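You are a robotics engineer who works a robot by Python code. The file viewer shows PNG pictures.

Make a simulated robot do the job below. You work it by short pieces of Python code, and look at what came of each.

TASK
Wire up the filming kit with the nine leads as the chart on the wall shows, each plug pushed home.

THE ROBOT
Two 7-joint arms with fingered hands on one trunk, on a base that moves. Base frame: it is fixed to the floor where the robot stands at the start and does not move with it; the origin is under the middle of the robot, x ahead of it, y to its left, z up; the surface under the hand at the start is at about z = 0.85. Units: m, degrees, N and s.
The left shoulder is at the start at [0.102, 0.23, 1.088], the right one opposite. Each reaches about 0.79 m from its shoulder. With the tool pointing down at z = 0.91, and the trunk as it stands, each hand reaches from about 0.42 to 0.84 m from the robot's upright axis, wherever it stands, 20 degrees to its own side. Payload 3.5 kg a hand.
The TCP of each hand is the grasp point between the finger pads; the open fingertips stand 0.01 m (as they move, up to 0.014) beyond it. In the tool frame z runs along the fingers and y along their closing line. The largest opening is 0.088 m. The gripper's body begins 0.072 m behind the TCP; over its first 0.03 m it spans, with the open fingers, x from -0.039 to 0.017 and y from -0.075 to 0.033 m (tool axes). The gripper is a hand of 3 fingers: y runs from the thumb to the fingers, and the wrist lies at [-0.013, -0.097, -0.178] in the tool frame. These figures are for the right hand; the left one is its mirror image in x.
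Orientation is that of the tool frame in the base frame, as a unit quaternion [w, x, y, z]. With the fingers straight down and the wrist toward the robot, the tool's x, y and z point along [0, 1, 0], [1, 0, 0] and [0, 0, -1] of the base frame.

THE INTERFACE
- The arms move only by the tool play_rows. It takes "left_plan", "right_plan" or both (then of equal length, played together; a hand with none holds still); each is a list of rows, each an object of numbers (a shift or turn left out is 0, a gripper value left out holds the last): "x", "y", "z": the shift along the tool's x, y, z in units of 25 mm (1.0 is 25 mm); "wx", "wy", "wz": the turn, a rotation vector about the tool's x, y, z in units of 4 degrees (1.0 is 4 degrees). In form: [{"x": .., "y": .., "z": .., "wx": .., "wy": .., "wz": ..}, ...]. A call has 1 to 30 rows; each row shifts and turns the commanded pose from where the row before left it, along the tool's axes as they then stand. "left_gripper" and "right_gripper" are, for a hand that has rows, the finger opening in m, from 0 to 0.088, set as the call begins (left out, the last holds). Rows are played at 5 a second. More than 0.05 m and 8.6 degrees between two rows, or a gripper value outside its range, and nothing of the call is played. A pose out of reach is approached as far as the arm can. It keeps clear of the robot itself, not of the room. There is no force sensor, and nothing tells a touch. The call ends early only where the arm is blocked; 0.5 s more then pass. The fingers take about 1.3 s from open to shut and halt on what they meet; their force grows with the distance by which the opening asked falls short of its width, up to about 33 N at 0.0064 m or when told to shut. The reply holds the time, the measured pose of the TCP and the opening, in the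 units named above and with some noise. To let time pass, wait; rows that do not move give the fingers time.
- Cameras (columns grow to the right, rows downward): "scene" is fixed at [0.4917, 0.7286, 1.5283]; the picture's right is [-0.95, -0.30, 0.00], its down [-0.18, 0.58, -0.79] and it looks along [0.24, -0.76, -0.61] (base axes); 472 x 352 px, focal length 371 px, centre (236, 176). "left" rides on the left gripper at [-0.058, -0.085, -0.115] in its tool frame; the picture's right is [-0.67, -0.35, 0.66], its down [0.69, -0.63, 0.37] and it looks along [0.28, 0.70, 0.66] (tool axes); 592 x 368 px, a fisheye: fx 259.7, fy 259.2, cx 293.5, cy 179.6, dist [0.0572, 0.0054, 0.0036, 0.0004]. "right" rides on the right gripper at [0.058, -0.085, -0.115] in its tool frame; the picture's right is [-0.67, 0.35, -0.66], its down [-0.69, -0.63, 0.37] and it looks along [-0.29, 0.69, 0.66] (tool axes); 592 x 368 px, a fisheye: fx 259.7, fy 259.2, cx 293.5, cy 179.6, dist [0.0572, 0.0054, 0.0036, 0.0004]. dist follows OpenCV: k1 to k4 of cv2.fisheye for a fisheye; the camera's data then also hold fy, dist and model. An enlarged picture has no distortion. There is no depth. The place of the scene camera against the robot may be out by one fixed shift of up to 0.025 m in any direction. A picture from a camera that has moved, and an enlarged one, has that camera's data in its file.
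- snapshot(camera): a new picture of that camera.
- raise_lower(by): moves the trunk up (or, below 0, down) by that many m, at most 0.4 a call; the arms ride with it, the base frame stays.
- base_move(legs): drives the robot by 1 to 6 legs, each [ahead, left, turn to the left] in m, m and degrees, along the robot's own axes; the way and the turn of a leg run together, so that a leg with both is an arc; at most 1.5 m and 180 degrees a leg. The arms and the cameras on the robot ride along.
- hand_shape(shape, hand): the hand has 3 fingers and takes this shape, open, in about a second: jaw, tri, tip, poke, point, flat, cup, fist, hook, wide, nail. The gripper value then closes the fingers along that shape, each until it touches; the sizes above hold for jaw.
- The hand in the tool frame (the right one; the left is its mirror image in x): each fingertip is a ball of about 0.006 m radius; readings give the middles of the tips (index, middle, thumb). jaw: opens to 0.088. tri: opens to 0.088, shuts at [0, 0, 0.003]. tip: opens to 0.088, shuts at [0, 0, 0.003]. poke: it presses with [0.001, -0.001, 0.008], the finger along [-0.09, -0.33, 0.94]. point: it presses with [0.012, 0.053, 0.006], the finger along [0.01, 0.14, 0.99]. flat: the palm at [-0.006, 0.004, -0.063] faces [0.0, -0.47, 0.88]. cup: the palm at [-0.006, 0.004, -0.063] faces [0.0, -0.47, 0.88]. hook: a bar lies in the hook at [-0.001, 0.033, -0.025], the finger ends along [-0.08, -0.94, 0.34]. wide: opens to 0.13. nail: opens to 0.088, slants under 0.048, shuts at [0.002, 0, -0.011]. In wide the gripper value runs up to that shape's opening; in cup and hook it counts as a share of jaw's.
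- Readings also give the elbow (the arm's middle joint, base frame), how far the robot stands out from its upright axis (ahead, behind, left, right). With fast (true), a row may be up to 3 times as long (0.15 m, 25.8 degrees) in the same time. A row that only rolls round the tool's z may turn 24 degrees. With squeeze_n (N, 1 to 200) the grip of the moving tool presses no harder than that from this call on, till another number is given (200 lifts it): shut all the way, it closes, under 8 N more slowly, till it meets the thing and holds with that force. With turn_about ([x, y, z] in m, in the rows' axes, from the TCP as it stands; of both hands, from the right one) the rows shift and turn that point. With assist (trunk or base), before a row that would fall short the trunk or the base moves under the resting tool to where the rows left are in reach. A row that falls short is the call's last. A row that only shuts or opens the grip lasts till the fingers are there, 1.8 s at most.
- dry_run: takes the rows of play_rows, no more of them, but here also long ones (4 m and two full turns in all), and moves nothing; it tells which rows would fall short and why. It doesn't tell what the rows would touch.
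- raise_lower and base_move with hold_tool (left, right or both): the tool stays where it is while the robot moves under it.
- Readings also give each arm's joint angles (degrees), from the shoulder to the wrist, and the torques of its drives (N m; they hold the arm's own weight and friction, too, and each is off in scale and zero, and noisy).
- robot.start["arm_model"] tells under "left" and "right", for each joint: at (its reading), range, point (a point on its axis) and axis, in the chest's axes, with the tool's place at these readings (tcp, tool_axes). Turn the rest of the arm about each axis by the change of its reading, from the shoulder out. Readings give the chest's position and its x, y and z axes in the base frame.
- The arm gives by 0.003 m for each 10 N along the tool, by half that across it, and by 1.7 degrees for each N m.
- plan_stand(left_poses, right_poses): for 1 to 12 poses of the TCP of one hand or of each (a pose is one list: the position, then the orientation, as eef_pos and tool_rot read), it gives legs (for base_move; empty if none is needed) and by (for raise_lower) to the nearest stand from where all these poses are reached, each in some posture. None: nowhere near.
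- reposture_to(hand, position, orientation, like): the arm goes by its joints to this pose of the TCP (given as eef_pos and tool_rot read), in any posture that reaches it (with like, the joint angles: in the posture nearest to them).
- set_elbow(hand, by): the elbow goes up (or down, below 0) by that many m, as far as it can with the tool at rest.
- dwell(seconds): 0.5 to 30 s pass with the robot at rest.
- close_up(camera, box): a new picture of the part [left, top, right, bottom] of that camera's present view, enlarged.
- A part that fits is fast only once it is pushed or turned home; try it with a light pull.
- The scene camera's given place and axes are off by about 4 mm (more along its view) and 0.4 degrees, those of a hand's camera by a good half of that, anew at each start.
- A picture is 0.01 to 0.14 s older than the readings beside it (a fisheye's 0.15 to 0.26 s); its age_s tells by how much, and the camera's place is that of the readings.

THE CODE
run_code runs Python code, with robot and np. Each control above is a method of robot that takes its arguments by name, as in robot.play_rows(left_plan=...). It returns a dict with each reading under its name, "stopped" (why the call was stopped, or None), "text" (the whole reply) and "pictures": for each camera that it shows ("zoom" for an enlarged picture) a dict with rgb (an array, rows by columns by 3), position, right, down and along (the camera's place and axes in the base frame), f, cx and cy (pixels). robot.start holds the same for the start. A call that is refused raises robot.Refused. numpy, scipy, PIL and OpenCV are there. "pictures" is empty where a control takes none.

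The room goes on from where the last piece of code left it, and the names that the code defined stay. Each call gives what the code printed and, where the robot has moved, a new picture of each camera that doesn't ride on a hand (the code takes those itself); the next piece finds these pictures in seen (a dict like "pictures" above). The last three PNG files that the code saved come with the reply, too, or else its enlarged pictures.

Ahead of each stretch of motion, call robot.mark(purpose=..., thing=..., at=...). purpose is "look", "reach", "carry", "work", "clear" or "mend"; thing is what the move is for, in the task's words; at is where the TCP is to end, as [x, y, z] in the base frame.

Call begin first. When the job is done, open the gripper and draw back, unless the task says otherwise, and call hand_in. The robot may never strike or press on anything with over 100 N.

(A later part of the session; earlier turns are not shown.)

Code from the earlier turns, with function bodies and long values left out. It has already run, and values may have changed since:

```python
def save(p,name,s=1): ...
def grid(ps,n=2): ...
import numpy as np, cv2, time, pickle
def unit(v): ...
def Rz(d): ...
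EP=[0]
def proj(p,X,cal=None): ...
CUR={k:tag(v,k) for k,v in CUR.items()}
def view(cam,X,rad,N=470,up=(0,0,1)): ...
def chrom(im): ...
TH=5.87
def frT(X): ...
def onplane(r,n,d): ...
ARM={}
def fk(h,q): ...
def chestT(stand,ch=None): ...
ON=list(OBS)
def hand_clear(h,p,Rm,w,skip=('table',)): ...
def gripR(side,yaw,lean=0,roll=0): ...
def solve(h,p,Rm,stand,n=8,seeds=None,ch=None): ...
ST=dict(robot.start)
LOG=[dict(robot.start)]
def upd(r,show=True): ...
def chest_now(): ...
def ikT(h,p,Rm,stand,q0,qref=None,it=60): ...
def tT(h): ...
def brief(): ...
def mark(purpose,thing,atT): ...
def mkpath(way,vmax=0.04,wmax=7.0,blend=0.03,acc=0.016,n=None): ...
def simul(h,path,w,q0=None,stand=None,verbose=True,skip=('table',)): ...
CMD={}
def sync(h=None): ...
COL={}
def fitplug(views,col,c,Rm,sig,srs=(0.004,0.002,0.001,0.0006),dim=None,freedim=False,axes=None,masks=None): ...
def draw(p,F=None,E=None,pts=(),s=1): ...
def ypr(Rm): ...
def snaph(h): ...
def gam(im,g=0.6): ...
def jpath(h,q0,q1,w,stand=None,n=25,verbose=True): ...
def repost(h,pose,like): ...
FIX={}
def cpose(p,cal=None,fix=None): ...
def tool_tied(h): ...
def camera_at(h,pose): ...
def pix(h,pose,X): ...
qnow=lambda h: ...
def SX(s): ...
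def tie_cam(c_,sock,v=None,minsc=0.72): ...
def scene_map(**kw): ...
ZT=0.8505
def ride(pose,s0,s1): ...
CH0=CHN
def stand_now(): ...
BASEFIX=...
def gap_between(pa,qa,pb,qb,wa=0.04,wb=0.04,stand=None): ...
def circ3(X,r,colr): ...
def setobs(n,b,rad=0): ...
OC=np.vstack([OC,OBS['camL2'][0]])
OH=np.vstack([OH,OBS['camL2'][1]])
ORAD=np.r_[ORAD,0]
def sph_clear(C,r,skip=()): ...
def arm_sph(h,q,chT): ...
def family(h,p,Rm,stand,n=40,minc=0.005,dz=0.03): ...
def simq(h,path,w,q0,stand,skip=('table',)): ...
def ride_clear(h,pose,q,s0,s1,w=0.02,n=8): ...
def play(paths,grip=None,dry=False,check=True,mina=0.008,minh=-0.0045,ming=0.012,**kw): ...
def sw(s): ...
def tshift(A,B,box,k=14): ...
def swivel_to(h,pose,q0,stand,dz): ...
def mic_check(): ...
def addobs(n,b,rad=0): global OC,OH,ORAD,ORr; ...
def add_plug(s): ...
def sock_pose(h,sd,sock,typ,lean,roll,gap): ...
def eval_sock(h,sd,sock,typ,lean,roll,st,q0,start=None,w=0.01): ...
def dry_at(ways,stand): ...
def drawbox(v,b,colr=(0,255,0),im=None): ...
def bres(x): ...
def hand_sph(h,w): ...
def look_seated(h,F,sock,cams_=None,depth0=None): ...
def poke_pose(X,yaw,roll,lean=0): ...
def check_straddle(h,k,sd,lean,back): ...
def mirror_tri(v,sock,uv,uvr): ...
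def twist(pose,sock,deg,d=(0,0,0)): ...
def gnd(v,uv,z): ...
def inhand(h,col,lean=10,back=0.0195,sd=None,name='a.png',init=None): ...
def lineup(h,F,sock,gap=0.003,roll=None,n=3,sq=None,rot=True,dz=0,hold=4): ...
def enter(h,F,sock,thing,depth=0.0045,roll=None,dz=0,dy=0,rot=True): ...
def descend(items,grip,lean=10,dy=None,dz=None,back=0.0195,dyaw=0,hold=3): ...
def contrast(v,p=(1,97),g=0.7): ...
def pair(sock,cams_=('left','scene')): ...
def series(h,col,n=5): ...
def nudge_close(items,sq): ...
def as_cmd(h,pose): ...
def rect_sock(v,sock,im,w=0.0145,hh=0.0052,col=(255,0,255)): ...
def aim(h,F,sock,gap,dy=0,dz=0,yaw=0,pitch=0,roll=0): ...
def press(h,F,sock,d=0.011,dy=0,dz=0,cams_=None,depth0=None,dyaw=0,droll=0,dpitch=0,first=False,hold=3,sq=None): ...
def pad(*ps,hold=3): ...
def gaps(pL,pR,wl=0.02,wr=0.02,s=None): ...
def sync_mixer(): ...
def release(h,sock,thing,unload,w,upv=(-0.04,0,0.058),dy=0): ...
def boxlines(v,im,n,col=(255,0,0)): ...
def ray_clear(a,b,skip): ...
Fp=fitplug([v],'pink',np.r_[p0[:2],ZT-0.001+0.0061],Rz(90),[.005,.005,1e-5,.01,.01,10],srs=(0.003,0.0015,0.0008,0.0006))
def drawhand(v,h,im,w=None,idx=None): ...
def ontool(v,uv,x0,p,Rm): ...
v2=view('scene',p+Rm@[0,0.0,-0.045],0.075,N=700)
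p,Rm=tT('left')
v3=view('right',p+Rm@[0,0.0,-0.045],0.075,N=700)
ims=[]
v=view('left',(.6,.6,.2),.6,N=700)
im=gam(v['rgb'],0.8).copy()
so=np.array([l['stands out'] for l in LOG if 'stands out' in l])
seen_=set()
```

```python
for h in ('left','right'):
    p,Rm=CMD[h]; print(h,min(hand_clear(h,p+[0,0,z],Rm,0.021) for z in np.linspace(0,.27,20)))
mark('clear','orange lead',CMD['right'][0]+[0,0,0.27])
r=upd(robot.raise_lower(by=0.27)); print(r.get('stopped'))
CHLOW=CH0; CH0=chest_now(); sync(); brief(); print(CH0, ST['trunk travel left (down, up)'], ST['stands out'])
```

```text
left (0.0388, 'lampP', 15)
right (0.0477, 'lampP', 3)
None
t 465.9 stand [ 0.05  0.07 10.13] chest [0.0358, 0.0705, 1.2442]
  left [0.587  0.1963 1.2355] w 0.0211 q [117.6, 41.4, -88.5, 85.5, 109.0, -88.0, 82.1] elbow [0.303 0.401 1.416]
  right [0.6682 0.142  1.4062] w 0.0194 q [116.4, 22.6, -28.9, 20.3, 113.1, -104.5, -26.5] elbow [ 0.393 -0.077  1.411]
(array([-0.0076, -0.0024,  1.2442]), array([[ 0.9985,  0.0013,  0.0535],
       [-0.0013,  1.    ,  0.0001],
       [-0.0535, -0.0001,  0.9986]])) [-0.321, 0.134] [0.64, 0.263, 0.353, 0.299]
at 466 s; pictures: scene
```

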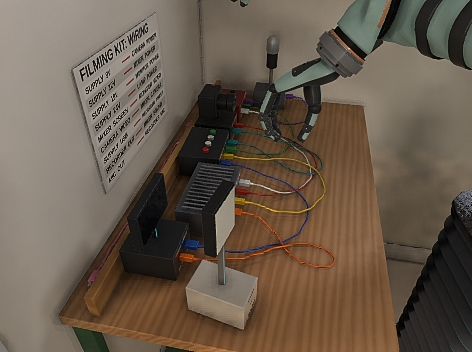

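```python
FIX[('scene',EP[0])]=BASEFIX['scene'].copy()
save(scene_map(),'a.png',1)
snaph('left'); snaph('right'); save(grid([CUR['left']['rgb'],CUR['right']['rgb']],2),'b.png',1.2)
```

```text
at 466 s; pictures: a.png, b.png
```

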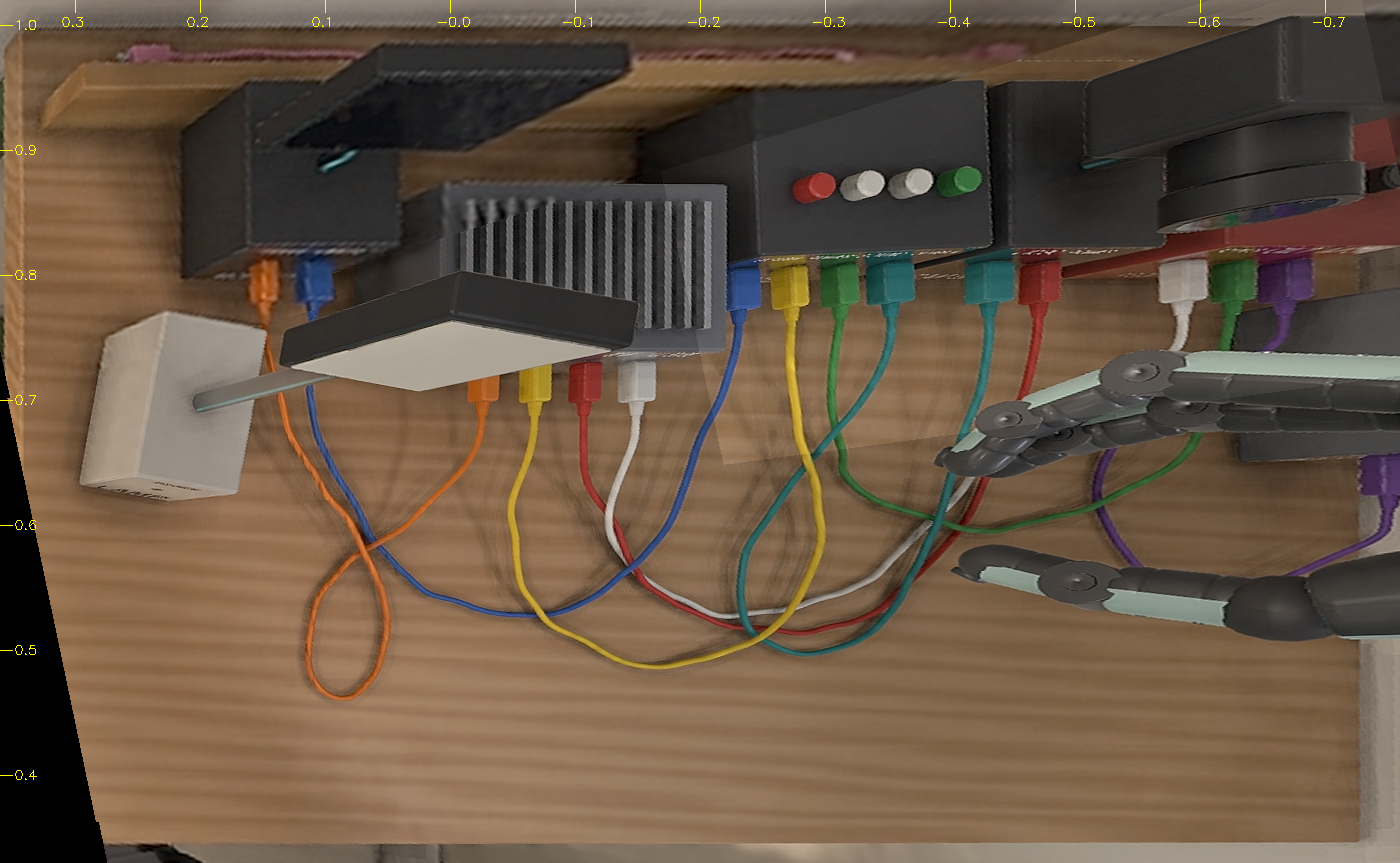

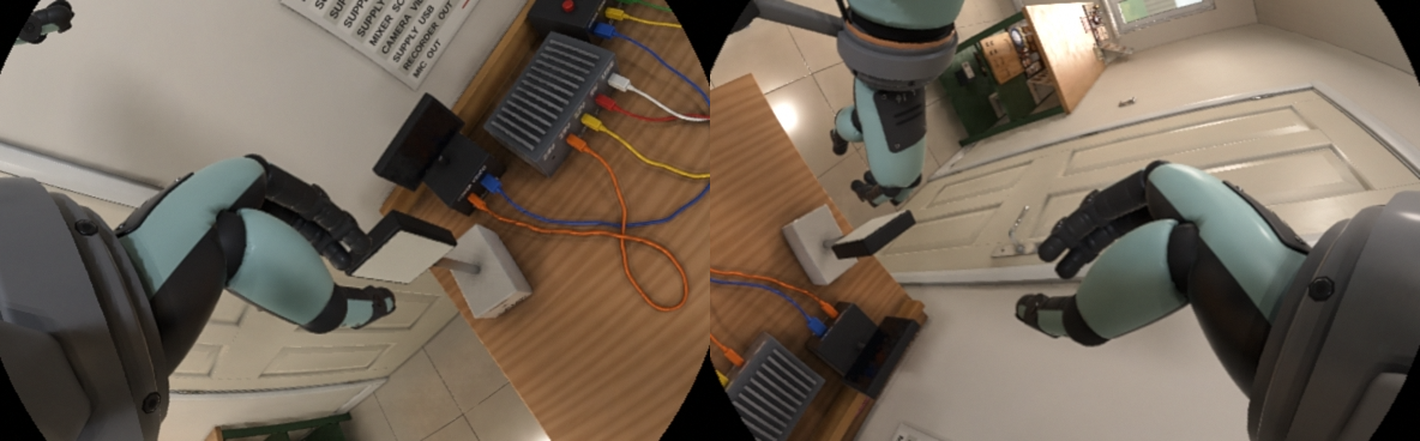

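```python
FIX[('left',CUR['left']['ep'])]=np.zeros(6); FIX[('right',CUR['right']['ep'])]=np.zeros(6)
Xc=onplane if False else None
def onx(v,uv,x):
    t,Rc=cpose(v); d=Rc@np.array([(uv[0]-v['cx'])/v['f'],(uv[1]-v['cy'])/v['f'],1]); return t+d*(x-t[0])/d[0]
c0=onx(CUR['scene'],(107,192),1.0); print(c0)
WV=[view('scene',c0,.05,N=470),view('left',c0,.05,N=470),view('right',(.98,.48,1.05),.14,N=470)]
save(grid([gam(v['rgb'],.8) for v in WV],3),'a.png',1)
```

```text
[1.     0.0852 0.9604]
at 466 s; pictures: a.png
```

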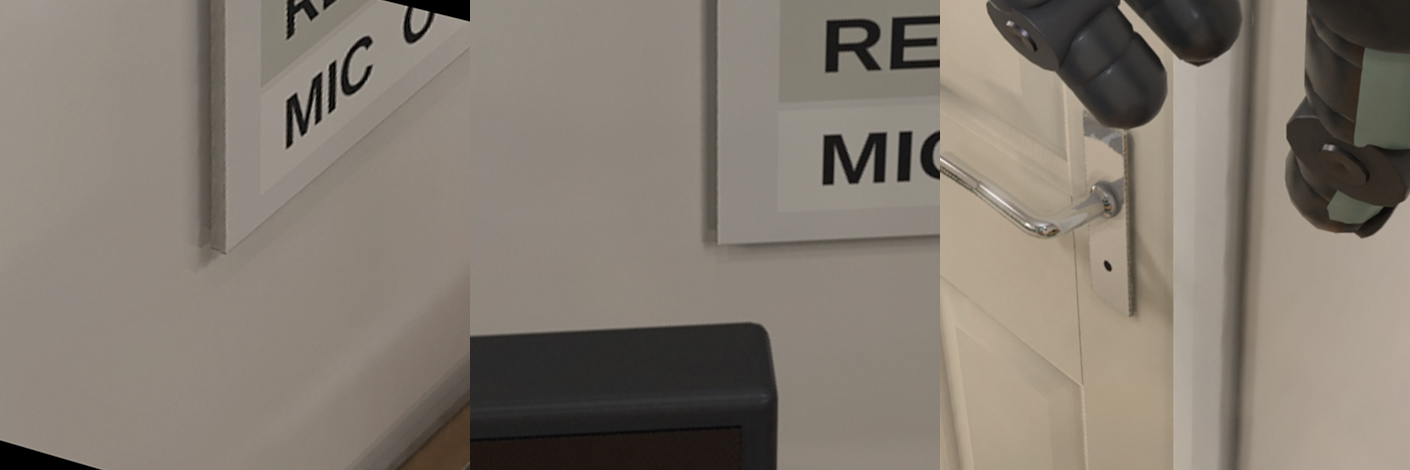

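```python
def rayT(v,uv):
    t,Rc=cpose(v); return t,unit(Rc@np.array([(uv[0]-v['cx'])/v['f'],(uv[1]-v['cy'])/v['f'],1]))
def triT(obs):
    A=np.zeros((3,3));b=np.zeros(3); rs=[rayT(*o) for o in obs]
    for t,d in rs: M=np.eye(3)-np.outer(d,d); A+=M; b+=M@t
    X=np.linalg.solve(A,b); return X,[round(float(np.linalg.norm(np.cross(X-t,d)))*1000,2) for t,d in rs]
# tie both cameras on the monitor
for c_ in ('scene','left'):
    FIX[(c_,CUR[c_]['ep'])]=BASEFIX[c_].copy(); v=view(c_,SX('monPOWER')+[0,-.02,0],.06,N=600); tie_cam(c_,'monPOWER',v)
X_,e=triT([(WV[0],(226,253)),(WV[1],(719-470,244))]); print(X_,e)
print('side edge back',gnd(WV[0],(211,249),X_[2]))
print('handle',onx(WV[2],(1107-940,200),.995),onx(WV[2],(1045-940,232),.945),'frame',onx(WV[2],(1238-940,230),1.003),onx(WV[2],(1175-940,230),.985))
```

```text
tie scene [] 30 patches [-0.8 -1.7  2. ] [ 0.01 -0.02  0.03] rms 0.13
  tie left [] 26 patches [-0.1  0.8  0.4] [0.13 0.03 0.06] rms 0.12
[1.0031 0.0842 0.9549] [0.22, 0.22]
side edge back [1.0062 0.0852 0.9549]
handle [0.995  0.5602 1.0273] [0.945  0.5621 1.0256] frame [1.003  0.4499 1.0578] [0.985  0.4849 1.0482]
at 466 s; pictures: 2428_zoom.png, 2429_zoom.png, 2430_zoom.png
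```

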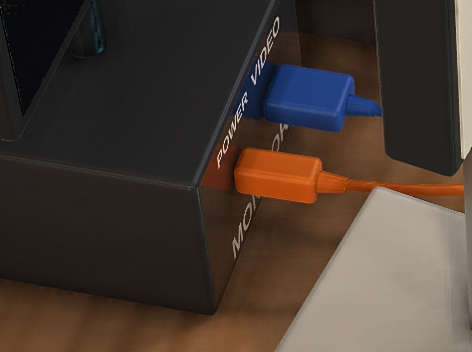

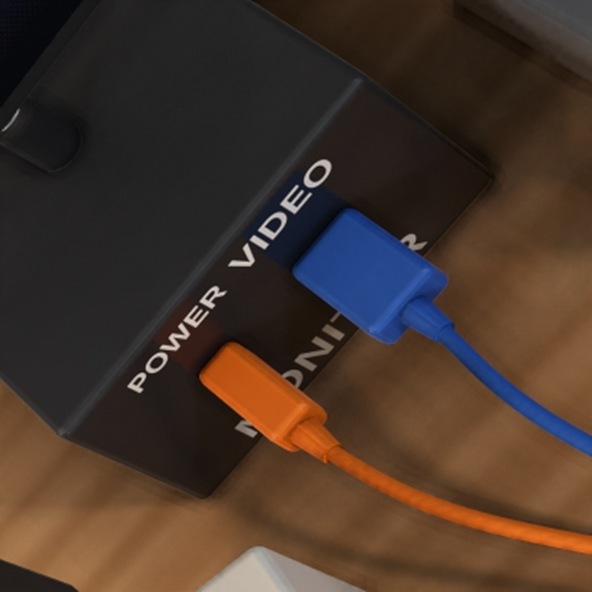

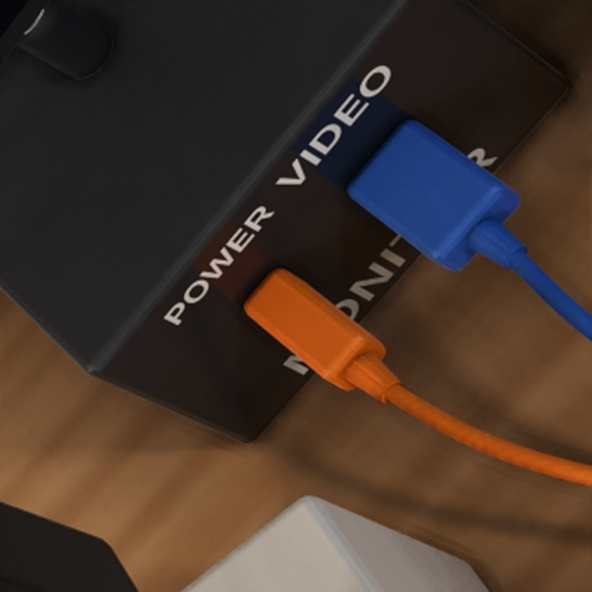

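```python
setobs('wallB',(np.array([1.107,0,1.25]),np.array([0.1,2,1.25]),np.eye(3)),0)
addobs('chart',(np.array([1.006,-0.2,1.2]),np.array([0.003,0.285,0.245]),np.eye(3)),0)
addobs('doorF',(np.array([1.0,0.95,1.05]),np.array([0.016,0.5,1.05]),np.eye(3)),0)
addobs('handle',(np.array([0.97,0.62,1.027]),np.array([0.035,0.08,0.015]),np.eye(3)),0)
i=ON.index('rail'); print(OC[i],OH[i],ORAD[i])
PK=np.array([0.9724,0.2439,0.8605]); RG=gripR('L',39,0)
def armscore(h,poses,stand,seeds=None,n=14):
    best=None
    for q,cl,el,mg in solve(h,*poses[0],stand,n=n,seeds=seeds):
        if cl[0]<0.01: continue
        pth=mkpath(poses,vmax=0.06,wmax=12,acc=0.06); r=simq(h,pth,0.03,q,stand)
        sc=min(cl[0],r[2][0],0.05)*400+min(mg.min(),r[4],25)-r[3]*1e4
        if best is None or sc>best[0]: best=(round(sc,1),np.degrees(q).round(0),el.round(2),cl[:2],r[2],round(r[3],3),round(min(r[4],mg.min())),np.degrees(r[0]).round(0))
    return best
TOP=(np.array([0.93,0.31,1.60]),gripR('L',20,80))
poses=[(PK,RG),(PK+[-.003,0,.12],RG),(np.array([.94,.29,1.25]),gripR('L',30,35)),TOP]
import time; t0=time.time()
for st in [(.25,.62,0),(.3,.68,0),(.35,.68,0),(.35,.72,-15),(.42,.72,-15),(.42,.76,-30),(.5,.76,-30),(.3,.72,-30)]:
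    print(st,armscore('right',poses,st))
print(time.time()-t0)
```

```text
[ 0.9285 -0.202   0.878 ] [0.0085 0.528  0.03  ] 0.0
(0.25, 0.62, 0) None
(0.3, 0.68, 0) None
(0.35, 0.68, 0) (np.float64(13.4), array([  85.,   12.,  147.,   45., -131.,  -24.,   38.]), array([0.69, 0.44, 1.19]), (0.0378, 'monS'), (0.0428, 'monS', 15, 0), np.float64(0.0), 0, array([162.,  17., 135.,  77., -89., -34.,  38.]))
(0.35, 0.72, -15) None
(0.42, 0.72, -15) (np.float64(36.8), array([ 50.,  13.,   3.,  43.,   8., -72.,  64.]), array([0.63, 0.38, 1.07]), (0.0344, 'lampP'), (0.0341, 'lampP', 9, 0), np.float64(0.0), 25, array([ 105.,   14.,   37.,   76.,   21., -110.,  102.]))
(0.42, 0.76, -30) None
(0.5, 0.76, -30) (np.float64(33.9), array([  82.,   24., -119.,   41., -114.,   41., -110.]), array([0.67, 0.36, 1.19]), (0.0269, 'lampP'), (0.0314, 'lampP', 9, 0), np.float64(0.0), 26, array([ 137.,   68.,  -94.,   75., -107.,   50.,  -72.]))
(0.3, 0.72, -30) None
5.846740007400513
at 466 s; pictures: none, as the robot has not moved
```

```python
seed=[np.radians([50,13,3,43,8,-72,64.]),np.radians([55,25,-20,60,30,-80,64.]),np.radians([45,35,-40,70,40,-70,60.])]
for st in [(.42,.76,-10),(.45,.76,-10),(.48,.78,-10),(.45,.76,-20),(.50,.76,-20),(.50,.80,-20),(.54,.80,-20),(.54,.78,-30),(.5,.74,-10),(.5,.74,0),(.46,.72,0)]:
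    for s_ in seed:
        o=solve('right',PK,RG,st,seeds=[s_])
        if not o: continue
        q=o[0][0]; C,r,P=arm_sph('right',q,chestT(st)); print(st,np.degrees(q).round(0),P[3].round(2),sph_clear(C[:12],r[:12])[:2],'d',np.linalg.norm(P[5]-P[1]).round(2))
v=view('right',(.57,.68,1.52),.3,N=400); v2=view('left',(.57,.68,1.52),.3,N=400)
print(v is None, v2 is None)
save(grid([gam(x['rgb'],.8) for x in (v,v2) if x is not None],2),'a.png',1)
```

```text
(0.42, 0.76, -10) [ 46.  21.   7.  46.  12. -72.  60.] [0.63 0.4  1.06] (0.0466, 'lampP') d 0.56
(0.42, 0.76, -10) [ 46.  30. -16.  46.  29. -72.  71.] [0.62 0.37 1.08] (0.0243, 'lampP') d 0.56
(0.42, 0.76, -10) [ 48.  35. -30.  46.  39. -70.  77.] [0.62 0.35 1.09] (0.0122, 'lampP') d 0.56
(0.45, 0.76, -10) [ 38.  20.   9.  59.  14. -78.  60.] [0.63 0.4  1.03] (0.0469, 'lampP') d 0.54
(0.45, 0.76, -10) [ 38.  32. -13.  59.  31. -78.  74.] [0.62 0.35 1.05] (0.0144, 'lampP') d 0.54
(0.45, 0.76, -10) [ 41.  39. -28.  60.  40. -76.  82.] [0.62 0.33 1.08] (-0.0049, 'lampP') d 0.54
(0.48, 0.78, -10) [ 33.  21.  12.  66.  17. -81.  57.] [0.63 0.41 1.02] (0.0557, 'lampP') d 0.52
(0.48, 0.78, -10) [ 33.  35. -11.  66.  33. -80.  73.] [0.62 0.36 1.05] (0.0172, 'lampP') d 0.52
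(0.48, 0.78, -10) [ 36.  44. -27.  67.  42. -77.  82.] [0.62 0.33 1.08] (-0.0055, 'lampP') d 0.52
(0.45, 0.76, -20) [ 53.  14.   1.  38.   9. -67.  59.] [0.63 0.41 1.08] (0.0503, 'lampP') d 0.57
(0.45, 0.76, -20) [ 54.  21. -21.  38.  27. -67.  68.] [0.63 0.38 1.09] (0.0333, 'lampP') d 0.57
(0.45, 0.76, -20) [ 56.  25. -35.  38.  36. -66.  73.] [0.63 0.37 1.1 ] (0.0251, 'lampP') d 0.57
(0.5, 0.76, -20) [ 39.  13.   5.  62.  13. -79.  57.] [0.63 0.41 1.03] (0.0526, 'lampP') d 0.53
(0.5, 0.76, -20) [ 41.  26. -18.  62.  30. -79.  72.] [0.62 0.36 1.05] (0.0176, 'lampP') d 0.53
(0.5, 0.76, -20) [ 44.  33. -32.  62.  39. -77.  80.] [0.62 0.33 1.07] (-0.0021, 'lampP') d 0.53
(0.5, 0.8, -20) [ 43.  17.   5.  54.  15. -73.  53.] [0.64 0.43 1.04] (0.0636, 'lampP') d 0.55
(0.5, 0.8, -20) [ 44.  28. -18.  54.  31. -73.  66.] [0.63 0.39 1.06] (0.0367, 'lampP') d 0.55
(0.5, 0.8, -20) [ 47.  34. -32.  54.  40. -70.  73.] [0.62 0.37 1.08] (0.0228, 'lampP') d 0.55
(0.54, 0.8, -20) [ 34.  17.   8.  68.  18. -80.  52.] [0.64 0.43 1.01] (0.0671, 'lampP') d 0.52
(0.54, 0.8, -20) [ 35.  31. -15.  68.  34. -79.  68.] [0.62 0.38 1.04] (0.0292, 'lampP') d 0.52
(0.54, 0.8, -20) [ 39.  40. -30.  68.  42. -76.  77.] [0.62 0.35 1.07] (0.008, 'lampP') d 0.52
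(0.54, 0.78, -30) [ 44.   9.   0.  55.  13. -74.  53.] [0.64 0.43 1.04] (0.0638, 'lampP') d 0.55
(0.54, 0.78, -30) [ 47.  20. -23.  56.  29. -74.  66.] [0.62 0.38 1.06] (0.0349, 'lampP') d 0.55
(0.54, 0.78, -30) [ 50.  26. -36.  56.  38. -72.  73.] [0.62 0.36 1.08] (0.0201, 'lampP') d 0.55
(0.5, 0.74, -10) [ 27.  16.  12.  78.  16. -88.  60.] [0.63 0.4  0.99] (0.0503, 'lampP') d 0.49
(0.5, 0.74, -10) [ 27.  32. -10.  78.  32. -89.  79.] [0.62 0.33 1.02] (-0.0029, 'lampP') d 0.49
(0.5, 0.74, -10) [ 31.  43. -26.  79.  42. -86.  90.] [0.62 0.29 1.06] (-0.0347, 'lampP') d 0.49
(0.5, 0.74, 0) [ 17.  19.  21.  89.  21. -92.  61.] [0.63 0.4  0.98] (0.0536, 'lampP') d 0.46
(0.5, 0.74, 0) [ 13.  39.  -0.  88.  36. -92.  82.] [0.62 0.31 1.02] (-0.0104, 'lampP') d 0.46
(0.5, 0.74, 0) [ 16.  54. -18.  89.  46. -86.  97.] [0.62 0.27 1.07] (-0.0425, 'lampP') d 0.46
(0.46, 0.72, 0) [ 23.  19.  18.  81.  17. -90.  64.] [0.63 0.38 0.99] (0.0423, 'lampP') d 0.48
(0.46, 0.72, 0) [ 21.  36.  -4.  81.  34. -91.  83.] [0.61 0.31 1.02] (-0.015, 'lampP') d 0.48
(0.46, 0.72, 0) [ 24.  49. -21.  81.  44. -87.  95.] [0.62 0.27 1.06] (-0.0411, 'lampP') d 0.48
False False
at 466 s; pictures: a.png
```

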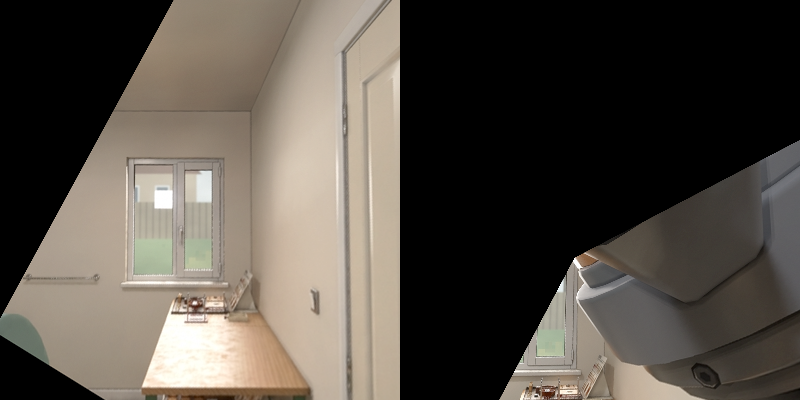

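```python
for st in [(.52,.84,-10),(.56,.86,-10),(.52,.86,0),(.55,.90,0),(.54,.90,-10),(.52,.88,-5)]:
    o=solve('right',PK,RG,st,n=60); o=[x for x in o if x[0][5]<0 and x[3].min()>5]
    cl=[sph_clear(*[a[:13] for a in arm_sph('right',x[0],chestT(st))[:2]])[0] for x in o]
    P=arm_sph('right',o[0][0],chestT(st))[2] if o else None
    print(st,len(o),min(cl) if o else None,np.linalg.norm(P[5]-P[1]).round(3) if o else None)
family('right',PK,RG,(.52,.86,-5),n=80)
```

```text
(0.52, 0.84, -10) 14 0.0002 0.52
(0.56, 0.86, -10) 18 0.0007 0.506
(0.52, 0.86, 0) 19 0.0046 0.506
(0.55, 0.9, 0) 14 0.0333 0.511
(0.54, 0.9, -10) 16 0.0439 0.541
(0.52, 0.88, -5) 13 0.0267 0.531
   swivel -121 [ 85.  24. 147.  68. -49. -29. -58.] elbow [0.83 0.53 1.21] margin 0.0 (0.0378, 'monS')
   swivel  -68 [ 63.   8. 101.  69. -26. -56. -16.] elbow [0.8  0.57 1.1 ] margin 31.0 (0.0378, 'monS')
   swivel  -37 [ 46.   9.  72.  69.  -8. -69.   7.] elbow [0.75 0.55 1.04] margin 32.0 (0.0378, 'monS')
   swivel  -10 [ 33.  16.  48.  69.   8. -76.  26.] elbow [0.7  0.51 1.01] margin 39.0 (0.0378, 'monS')
   swivel   14 [ 25.  27.  27.  68.  23. -78.  43.] elbow [0.66 0.47 1.01] margin 50.0 (0.0378, 'monS')
   swivel   39 [ 21.  40.   8.  68.  36. -75.  58.] elbow [0.64 0.42 1.04] margin 63.0 (0.0377, 'monS')
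   swivel   70 [ 23.  57. -20.  68.  49. -67.  74.] elbow [0.63 0.37 1.1 ] margin 66.0 (0.0253, 'lampP')
   swivel   98 [ 35.  69. -52.  69.  58. -55.  86.] elbow [0.64 0.35 1.16] margin 67.0 (0.0075, 'lampP')
   swivel  146 [  76.   70. -126.   69.   64.  -29.  110.] elbow [0.72 0.37 1.25] margin 21.0 (0.0377, 'monS')
   swivel -121 [ 85.  24. 147.  68. 116.  29. 108.] elbow [0.83 0.53 1.21] margin 0.0 (0.0377, 'monS')
   swivel -102 [ 78.  16. 131.  69. 118.  39. 118.] elbow [0.83 0.56 1.17] margin 16.0 (0.0377, 'monS')
   swivel  -29 [ 42.  10.  65.  69. 137.  71. 153.] elbow [0.74 0.55 1.03] margin 19.0 (0.0377, 'monS')
   swivel   -7 [ 32.  17.  46.  68. 147.  76. 165.] elbow [0.7  0.51 1.01] margin 7.0 (0.0377, 'monS')
   swivel   76 [  25.   60.  -26.   68. -164.   65. -139.] elbow [0.63 0.36 1.11] margin 0.0 (0.0215, 'lampP')
   swivel  104 [  40.   71.  -61.   69. -147.   52. -118.] elbow [0.65 0.34 1.17] margin 17.0 (0.008, 'lampP')
   swivel  129 [  62.   74. -100.   69. -136.   38.  -99.] elbow [0.69 0.35 1.22] margin 28.0 (0.0377, 'lampP')
   swivel  157 [  82.   66. -140.   68. -129.   22.  -73.] elbow [0.74 0.38 1.26] margin 7.0 (0.0378, 'monS')
at 466 s; pictures: none, as the robot has not moved
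```

```python
SL=(.54,.90,-10); s0=stand_now()
HR=(np.array([.885,.315,1.215]),gripR('L',36,8)); HL=(np.array([.85,.90,1.03]),gripR('L',-8,12))
tR=ride(HR,SL,s0); tL=ride(HL,SL,s0); print(tR[0],tL[0])
pR=mkpath([CMD['right'],tR],vmax=0.045,wmax=8); pL=mkpath([CMD['left'],tL],vmax=0.045,wmax=8,n=len(pR))
qR=simul('right',pR,0.088); qL=simul('left',pL,0.03); print(gaps(pL,pR))
play({'left':pL,'right':pR},dry=True)
S1=(-.01,.68,0)
for h,t,q in (('right',tR,qR),('left',tL,qL)):
    print(h,ride_clear(h,t,q,s0,S1,0.04),ride_clear(h,ride(t,s0,S1),q,S1,SL,0.04,n=16))
print('left cam px',pix('left',HL,(.97,.25,.86)),pix('left',HL,(.94,.3,1.2)),pix('left',HL,(.97,-.3,.86)))
HOV=(PK+[-.004,.004,.105],RG)
pth=mkpath([HR,(HOV[0]+[-.012,.015,.09],RG),HOV,(PK,RG)])
r=simq('right',pth,0.03,qR,SL); print(np.degrees(r[0]).round(0),r[1:])
print(dry_at({'right':[HR,HOV,(PK,RG)]},SL))
```

```text
[ 0.5751 -0.3604  1.215 ] [0.3409 0.1769 1.03  ]
right 19 rows; hand (0.252, 'lampP', 0, 2) arm (0.257, 'wallR', 6, 16) ikerr 0.0001 margin (26, 4, 0) q [ 46. 110. -34. 104. 106. -83.  89.] elbow [ 0.205 -0.433  1.354]
left 19 rows; hand (0.1029, 'lampP', 12, 1) arm (0.274, 'lampP', 15, 2) ikerr 0.0001 margin (2, 4, 18) q [ 82.  63. -86. 142.  72. -50.  29.] elbow [0.251 0.542 1.276]
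[0.099, 0.111, 0.134, 0.16, 0.186, 0.213, 0.242, 0.271, 0.3, 0.329, 0.352, 0.352, 0.352, 0.352, 0.348, 0.344, 0.341, 0.34, 0.339]
DRY ok
right ((0.2264, 'lampP', 0), (0.2572, 'wallR', 6)) ((0.0643, 'lampP', 12), (0.1521, 'doorF', 15))
left ((0.1686, 'table', 0), (0.309, 'table', 15)) ((0.0946, 'doorF', 41), (0.0408, 'doorF', 6))
left cam px [232. 123.] [122.  79.] [208.  86.]
[ 38.  62. -47.  58.  60. -52.  71.] ((-0.0042, 'wallB', 3, 11), (0.0314, 'lampP', 9, 8), np.float64(0.00012869937004620315), np.float64(37.841091038154175), array([0.6457, 0.3943, 1.1392]))
ok
at 466 s; pictures: scene
```

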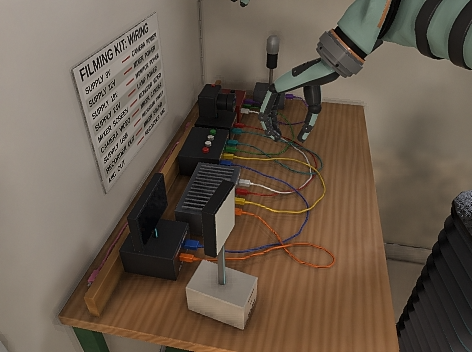

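```python
for P_,yw in [((.85,.72,1.08),-5),((.83,.70,1.06),0),((.82,.74,1.0),0)]:
    HL=(np.array(P_),gripR('L',yw,10)); tL=ride(HL,SL,s0)
    pL=mkpath([CMD['left'],tL],vmax=0.045,wmax=8,n=len(pR)); qL=simul('left',pL,0.03); print(tL[0],min(gaps(pL,pR)))
    print(ride_clear('left',tL,qL,s0,S1,0.04),ride_clear('left',ride(tL,s0,S1),qL,S1,SL,0.04,n=16))
    print('left cam',camera_at('left',HL)[0],pix('left',HL,(.97,.25,.86)),pix('left',HL,(.94,.3,1.2)),pix('left',HL,(.97,-.3,.86)))
    play({'left':pL,'right':pR},dry=True)
```

```text
left 19 rows; hand (0.1038, 'lampP', 12, 1) arm (0.2756, 'lampP', 15, 2) ikerr 0.0 margin (30, 4, 13) q [ 97.  29. -80. 114.  85. -59.  42.] elbow [0.35  0.381 1.296]
[0.4028 0.0079 1.08  ] 0.098
((0.2187, 'table', 0), (0.2875, 'lampP', 15)) ((0.0796, 'handle', 12), (0.003, 'doorF', 6))
left cam [0.78  0.812 1.184] [265. 146.] [134.  91.] [227.  88.]
DRY ok
left 19 rows; hand (0.1036, 'lampP', 12, 1) arm (0.2751, 'lampP', 15, 2) ikerr 0.0 margin (30, 4, 14) q [ 98.  23. -83. 113.  78. -62.  56.] elbow [0.357 0.348 1.294]
[ 0.391  -0.0178  1.06  ] 0.098
((0.1987, 'table', 0), (0.3031, 'lampP', 11)) ((0.0905, 'handle', 12), (0.0082, 'doorF', 6))
left cam [0.7522 0.7856 1.164 ] [264. 138.] [125.  81.] [230.  73.]
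DRY ok
left 19 rows; hand (0.1018, 'lampP', 12, 1) arm (0.2686, 'lampP', 15, 5) ikerr 0.0 margin (23, 4, 14) q [ 91.  26. -90. 120.  63. -61.  63.] elbow [0.353 0.375 1.255]
[0.3678 0.0163 1.    ] 0.099
((0.1387, 'table', 0), (0.2776, 'table', 15)) ((0.0994, 'handle', 14), (0.0019, 'doorF', 6))
left cam [0.7422 0.8256 1.104 ] [238. 126.] [99. 69.] [216.  67.]
DRY ok
at 466 s; pictures: scene
```

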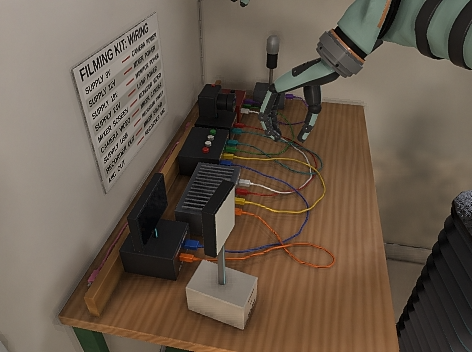

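```python
for P_,yw,ln in [((.84,.76,1.0),0,10),((.80,.80,.96),5,10)]:
    HL=(np.array(P_),gripR('L',yw,ln)); print(P_, ride(HL,SL,s0)[0]); family('left',*HL,SL,n=60,minc=-1)
for P_,yw in [((.78,.80,.86),0),((.74,.78,.90),0),((.76,.84,.80),0)]:
    HL=(np.array(P_),gripR('L',yw,10)); tL=ride(HL,SL,s0)
    pL=mkpath([CMD['left'],tL],vmax=0.045,wmax=8,n=len(pR)); qL=simul('left',pL,0.03); print(tL[0],ride_clear('left',ride(tL,s0,S1),qL,S1,SL,0.04,n=16))
```

```text
(0.84, 0.76, 1.0) [0.3797 0.042  1.    ]
   swivel -175 [ 149.   -2. -140.  120.  -27.  -35. -172.] elbow [0.76 0.91 1.45] margin 0.0 (0.1125, 'doorF')
   swivel  -13 [  14.  -23.  -31.  119.   57. -136.    7.] elbow [0.66 0.98 0.98] margin 0.0 (0.1123, 'doorF')
   swivel   34 [  41.    9.  -48.  120.   71. -111.   33.] elbow [0.82 1.09 1.02] margin 24.0 (0.1123, 'doorF')
   swivel   86 [ 78.  30. -80. 122.  68. -69.  51.] elbow [0.93 1.12 1.2 ] margin 22.0 (0.0052, 'doorF')
   swivel  107 [ 96.  31. -96. 122.  61. -52.  62.] elbow [0.93 1.1  1.29] margin 22.0 (0.0013, 'doorF')
   swivel  148 [ 128.   18. -123.  121.   21.  -27.  114.] elbow [0.87 1.01 1.42] margin 23.0 (0.0655, 'doorF')
   swivel  -13 [ 14. -23. -31. 119. 134. 136.  85.] elbow [0.66 0.98 0.98] margin 0.0 (0.1124, 'doorF')
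   swivel   62 [  60.   23.  -63.  121. -161.   89.  170.] elbow [0.89 1.13 1.1 ] margin 2.0 (0.04, 'doorF')
   swivel   81 [  74.   29.  -76.  122. -152.   74. -172.] elbow [0.92 1.13 1.18] margin 0.0 (0.0104, 'doorF')
   swivel  142 [ 123.   21. -120.  121. -164.   29.  -93.] elbow [0.88 1.02 1.4 ] margin 0.0 (0.0507, 'doorF')
   swivel  162 [ 137.   11. -131.  121.  164.   26.  -48.] elbow [0.83 0.97 1.44] margin 0.0 (0.1045, 'doorF')
(0.8, 0.8, 0.96) [0.3284 0.0658 0.96  ]
   swivel  -25 [  -8.  -23.  -39.  129.   40. -126.   -8.] elbow [0.56 1.   0.97] margin 0.0 (0.1608, 'doorF')
   swivel   -1 [   8.   -6.  -42.  130.   53. -125.   15.] elbow [0.65 1.07 0.95] margin 14.0 (0.1607, 'doorF')
   swivel   37 [  33.   17.  -57.  131.   61. -108.   40.] elbow [0.79 1.14 1.  ] margin 13.0 (0.1388, 'doorF')
   swivel  137 [ 116.   19. -121.  131.   29.  -50.  116.] elbow [0.9  1.02 1.36] margin 13.0 (0.0345, 'doorF')
   swivel -161 [ 155.  -18. -141.  129.  141.   56.  -11.] elbow [0.7  0.86 1.41] margin 5.0 (0.1607, 'doorF')
   swivel  -23 [ -6. -21. -39. 129. 133. 126.  85.] elbow [0.57 1.01 0.97] margin 2.0 (0.1608, 'doorF')
   swivel    0 [  8.  -6. -43. 130. 146. 124. 108.] elbow [0.65 1.07 0.95] margin 14.0 (0.1608, 'doorF')
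   swivel  164 [ 134.    5. -132.  130.  164.   47.  -53.] elbow [0.83 0.94 1.42] margin 0.0 (0.1062, 'doorF')
left 19 rows; hand (0.0981, 'lampP', 12, 2) arm (0.1557, 'table', 15, 18) ikerr 0.0001 margin (18, 4, 11) q [  73.   25. -107.  121.   32.  -61.   73.] elbow [0.328 0.398 1.152]
[0.3096 0.0589 0.86  ] ((0.1721, 'doorF', 41), (0.0184, 'doorF', 6))
left 19 rows; hand (0.101, 'lampP', 12, 1) arm (0.2052, 'table', 15, 18) ikerr 0.0001 margin (14, 4, 12) q [  80.   17. -105.  126.   39.  -71.   84.] elbow [0.347 0.353 1.178]
[0.2789 0.0263 0.9   ] ((0.1983, 'handle', 18), (0.0162, 'doorF', 6))
left 19 rows; hand (0.0972, 'lampP', 12, 1) arm (0.124, 'table', 15, 18) ikerr 0.0001 margin (15, 4, 11) q [  64.   26. -114.  118.   17.  -58.   76.] elbow [0.301 0.417 1.111]
[0.277  0.0895 0.8   ] ((0.1921, 'doorF', 41), (0.0368, 'doorF', 6))
at 466 s; pictures: none, as the robot has not moved
```

```python
HL=(np.array([.84,.76,1.0]),gripR('L',0,10)); tL=ride(HL,SL,s0)
HR=(np.array([.875,.41,1.0]),gripR('L',36,5)); tR=ride(HR,SL,s0); print(tR[0],tL[0])
family('right',*HR,SL,n=60,minc=-1)
qL,e=ikT('left',*HL,SL,np.radians([41,9,-48,120,71,-111,33.])); print(np.degrees(qL).round(0),e)
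jpath('left',qnow('left'),qL,0.03)
```

```text
[ 0.533  -0.2746  1.    ] [0.3797 0.042  1.    ]
   swivel -124 [118.   5. 147. 124. -25. -51. -73.] elbow [0.84 0.7  1.35] margin 0.0 (0.0963, 'doorF')
   swivel  -73 [ 79. -22. 100. 125. -14. -89. -18.] elbow [0.81 0.76 1.14] margin 1.0 (0.1193, 'handle')
   swivel  -37 [  43.  -15.   58.  125.    9. -116.   21.] elbow [0.73 0.7  1.02] margin 8.0 (0.1387, 'doorF')
   swivel   14 [  15.   20.   22.  124.   52. -135.   80.] elbow [0.6  0.54 0.98] margin 20.0 (0.1387, 'doorF')
   swivel   52 [   7.   52.    4.  123.   68. -120.  104.] elbow [0.54 0.42 1.06] margin 21.0 (0.1132, 'lampP')
   swivel   72 [   8.   69.   -6.  123.   70. -107.  113.] elbow [0.53 0.37 1.13] margin 21.0 (0.0928, 'lampP')
   swivel   97 [ 20.  89. -31. 124.  70. -88. 122.] elbow [0.54 0.35 1.24] margin 20.0 (0.0987, 'lampP')
   swivel  122 [  99.   96. -124.  125.   61.  -67.  133.] elbow [0.58 0.37 1.34] margin 19.0 (0.137, 'lampP')
   swivel  146 [-48. 140.  16. 119.  60. -47. 143.] elbow [0.63 0.43 1.4 ] margin 7.0 (0.1386, 'doorF')
   swivel -103 [106. -10. 132. 125. 120.  66.  95.] elbow [0.84 0.74 1.27] margin 13.0 (0.0922, 'doorF')
   swivel  -15 [ 27.  -2.  39. 124. 117. 129. 136.] elbow [0.67 0.64 0.98] margin 20.0 (0.1387, 'doorF')
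   swivel   19 [ 13.  24.  19. 123. 136. 134. 165.] elbow [0.59 0.52 0.98] margin 7.0 (0.1387, 'doorF')
   swivel   41 [   9.   43.    9.  123.  156.  126. -170.] elbow [0.55 0.44 1.03] margin 2.0 (0.1276, 'lampP')
   swivel   92 [  16.   86.  -24.  124. -164.   91. -114.] elbow [0.54 0.35 1.22] margin 0.0 (0.0947, 'lampP')
   swivel  119 [  90.   97. -113.  125. -156.   69.  -86.] elbow [0.58 0.37 1.33] margin 8.0 (0.1324, 'lampP')
[  41.    9.  -48.  120.   71. -111.   33.] 1.6674882424821923e-05
hand (0.0812, 'lampP', 13, 3) arm (0.1431, 'table', 6, 24)
[[0.584, 0.197, 1.236], [0.553, 0.166, 1.144], [0.512, 0.133, 1.073], [0.467, 0.099, 1.026], [0.427, 0.069, 1.002], [0.397, 0.048, 0.996], [0.38, 0.042, 1.0]]
at 466 s; pictures: none, as the robot has not moved
```

```python
HR=(np.array([.89,.40,0.995]),gripR('L',38,3)); tR=ride(HR,SL,s0)
qR,e=ikT('right',*HR,SL,np.radians([10,45,8,118,62,-118,98.])); print(np.degrees(qR).round(0),e)
jpath('right',qnow('right'),qR,0.03)
S1=(-.01,.90,0)
for h,t,q in (('right',tR,qR),('left',tL,qL)):
    print(h,ride_clear(h,t,q,s0,S1,0.04,n=16),ride_clear(h,ride(t,s0,S1),q,S1,SL,0.04,n=16))
HOV=(PK+[-.004,.004,.085],RG)
pth=mkpath([HR,(HOV[0]+[-.01,.02,.02],RG),HOV,(PK,RG)])
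r=simq('right',pth,0.03,qR,SL); print(np.degrees(r[0]).round(0),r[1:])
for u in np.linspace(0,1,6):
    q=qnow('right')*(1-u)+qR*u; p,Rm,_,_=fk('right',q); c=chestT(s0); pr=(c[1]@p+c[0],c[1]@Rm)
    print(gap_between(CMD['left'],qnow('left'),pr,q,0.02,0.02),gap_between(tL,qL,pr,q,0.02,0.02))
```

```text
[  11.   46.    6.  118.   64. -121.   96.] 2.1964211220981724e-06
hand (0.1122, 'supply', 0, 18) arm (0.1582, 'table', 6, 21)
[[0.665, 0.142, 1.409], [0.698, 0.092, 1.305], [0.71, 0.027, 1.209], [0.7, -0.049, 1.123], [0.667, -0.13, 1.054], [0.616, -0.21, 1.01], [0.55, -0.279, 0.995]]
right ((0.134, 'table', 12), (0.1738, 'table', 6)) ((0.0782, 'wallB', 3), (0.1152, 'lampP', 10))
left ((0.1387, 'table', 0), (0.1431, 'table', 6)) ((0.0816, 'handle', 15), (0.1123, 'doorF', 15))
[ 29.  45.  -5.  57.  42. -66.  54.] ((-0.0042, 'wallB', 3, 8), (0.0377, 'monS', 15, 8), np.float64(0.00019201772677301864), np.float64(27.53830297175922), array([0.6441, 0.435 , 1.0692]))
0.093 0.191
0.099 0.185
0.175 0.197
0.269 0.208
0.339 0.245
0.369 0.241
at 466 s; pictures: none, as the robot has not moved
```

```python
mark('reach','pink lead',HR[0])
repost('left',tL,np.degrees(qL)); repost('right',tR,np.degrees(qR)); brief(); print(ST['stands out'])
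for h,t in (('right',tR),('left',tL)):
    print(h,ride_clear(h,t,qnow(h),s0,S1,0.04,n=16),ride_clear(h,ride(t,s0,S1),qnow(h),S1,SL,0.04,n=16))
def legs_via(sts):
    x,y,a=ST['robot x, y, heading']; out=[]
    for sx,sy,sa in sts:
        tg=frT([sx,sy,0]); d=Rz(a).T@(tg-[x,y,0]); da=sa+TH-a; th=np.radians(da); k=1 if abs(th)<1e-6 else (th/2)/np.sin(th/2); l=k*(Rz(-da/2)@d)
        out.append([round(float(l[0]),4),round(float(l[1]),4),round(float(da),2)]); x,y,a=tg[0],tg[1],a+da
    return out
print(legs_via([S1,SL]))
```

```text
t 471.1 stand [ 0.048  0.068 10.13 ] chest [0.0338, 0.068, 1.2464]
  left [0.3797 0.0412 1.0002] w 0.0211 q [42.7, 11.8, -49.5, 120.8, 71.3, -107.9, 33.6] elbow [0.246 0.359 1.028]
  right [ 0.5488 -0.2802  0.9942] w 0.0194 q [10.9, 45.6, 5.8, 118.7, 63.8, -122.4, 96.3] elbow [ 0.228 -0.361  1.044]
[0.466, 0.263, 0.324, 0.531]
right ((0.134, 'table', 12), (0.1714, 'table', 6)) ((0.0782, 'wallB', 3), (0.1175, 'lampP', 10))
left ((0.1387, 'table', 0), (0.1472, 'table', 6)) ((0.0816, 'handle', 15), (0.1043, 'doorF', 6))
[[0.0137, 0.833, -10.13], [0.5486, 0.048, -10.0]]
at 471 s; pictures: scene
```

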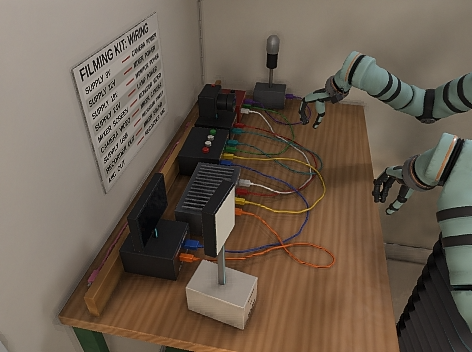

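```python
r=upd(robot.base_move(legs=legs_via([S1,SL]))); sync(); print(r.get('stopped')); brief()
snaph('left'); snaph('right'); save(grid([CUR['left']['rgb'],CUR['right']['rgb']],2),'b.png',1.2)
```

```text
None
t 478.8 stand [  0.539   0.882 -11.87 ] chest [0.4382, 0.9307, 1.2462]
  left [0.8373 0.7324 0.9997] w 0.0211 q [42.8, 11.8, -49.5, 120.7, 71.5, -108.1, 33.9] elbow [0.829 1.078 1.027]
  right [0.8775 0.3719 0.9955] w 0.0194 q [11.0, 45.6, 5.9, 118.6, 63.8, -122.1, 96.1] elbow [0.541 0.414 1.043]
at 479 s; pictures: scene, b.png
```

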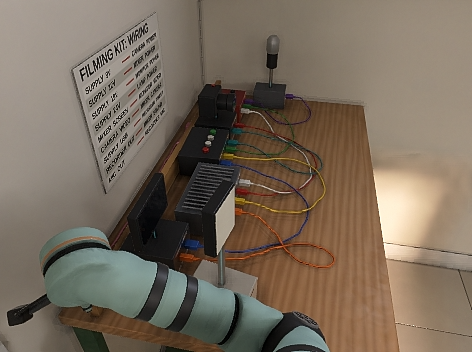

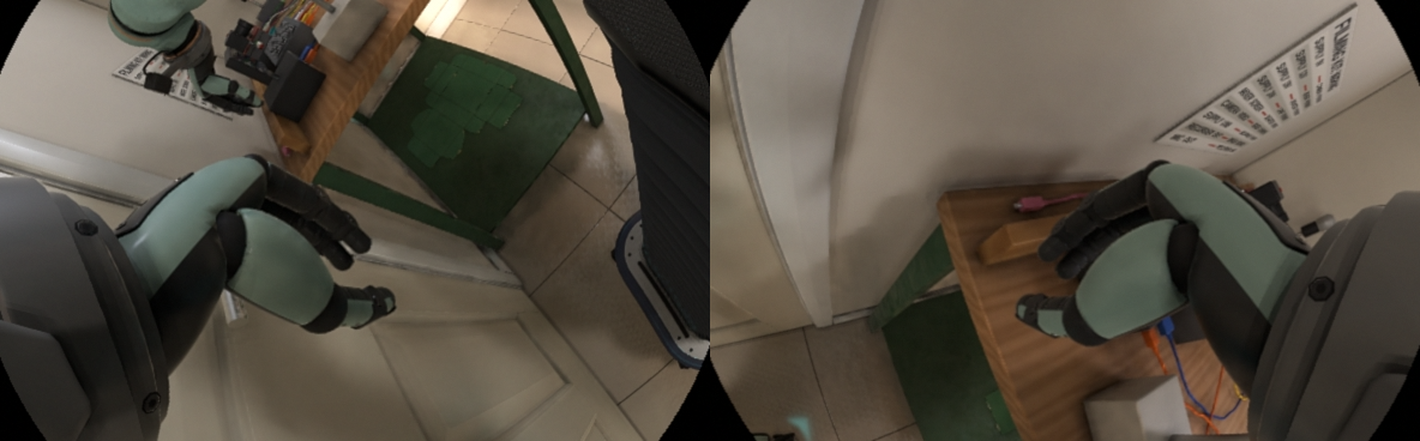

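```python
r=upd(robot.hand_shape(shape='tip',hand='right')); print(ST['right_fingertips'],ST['right_width'])
snaph('left'); snaph('right')
for c_ in ('left','right'): FIX[(c_,CUR[c_]['ep'])]=np.zeros(6)
ims=[]
p,Rm=tT('right'); v=view('left',p+Rm@[0,0,-0.04],0.085,N=700); ims.append(gam(v['rgb'],0.7))
v=view('right',(.96,.28,.87),0.085,N=700); im=gam(v['rgb'],0.7).copy()
for n in ['rail','table','monB']: boxlines(v,im,n)
ims.append(draw(dict(v,rgb=im),Fp)); save(grid(ims,2),'a.png',1); VR_=v
```

```text
[[0.0014, 0.047, 0.0031], [-0.0077, -0.0029, -0.0361], [0.0002, -0.05, 0.0023]] 0.0797
at 480 s; pictures: scene, a.png
```

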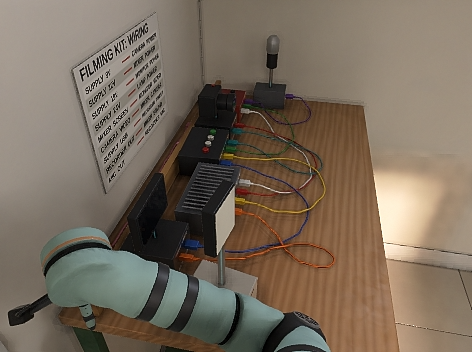

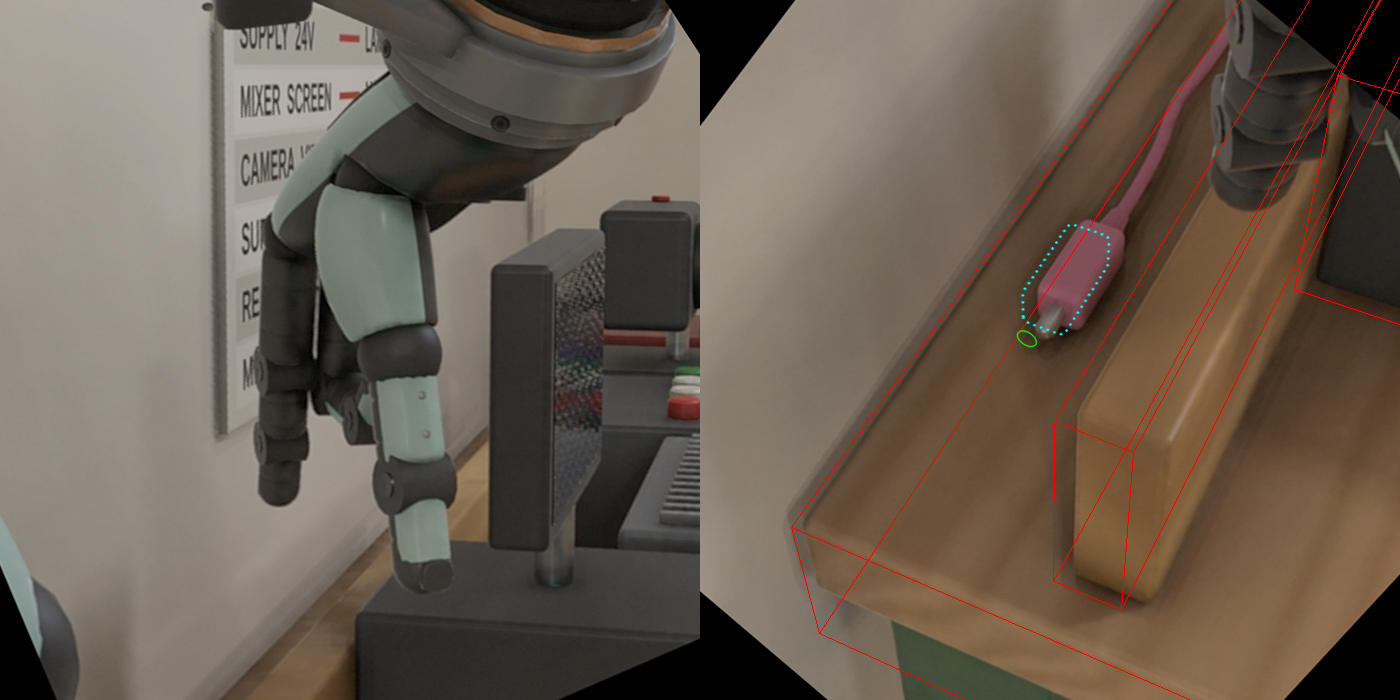

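```python
v=view('right',(.968,.244,.856),0.03,N=600); c_=chrom(v['rgb']); COL['pink','right']=np.median(c_[270:310,285:315].reshape(-1,3),0); print(COL['pink','right'])
Fp=fitplug([v],'pink',np.array([.968,.244,ZT-0.001+0.0061]),Rz(90),[.005,.005,1e-5,.01,.01,10],srs=(0.004,0.002,0.001,0.0006)); print(Fp['c'],ypr(Fp['R']),Fp['info'])
vl=view('left',(.965,.26,.87),0.05,N=600)
save(grid([gam(draw(v,Fp,Fp['E'][0]),0.7),gam(draw(vl,Fp),0.7)],2),'a.png',1.1)
for n,uv,z in [('rail back top',(1078-700,420),.908),('rail front top',(1171-700,448),.908),('rail back bot',(1075-700,575),ZT),('rail front bot',(1143-700,603),ZT),('table back',(900-700,385),ZT),('table back2',(1100-700,100),ZT)]:
    print(n,gnd(VR_,uv,z))
```

```text
[0.4729 0.2451 0.2821]
[0.9694 0.2404 0.8556] [89.78  0.    0.  ] [(165, 160, 0.11)]
rail back top [0.9328 0.3236 0.908 ]
rail front top [0.9138 0.322  0.908 ]
rail back bot [0.9325 0.3237 0.8505]
rail front bot [0.9156 0.3237 0.8505]
table back [0.9966 0.2923 0.8505]
table back2 [0.9977 0.1651 0.8505]
at 480 s; pictures: a.png
```

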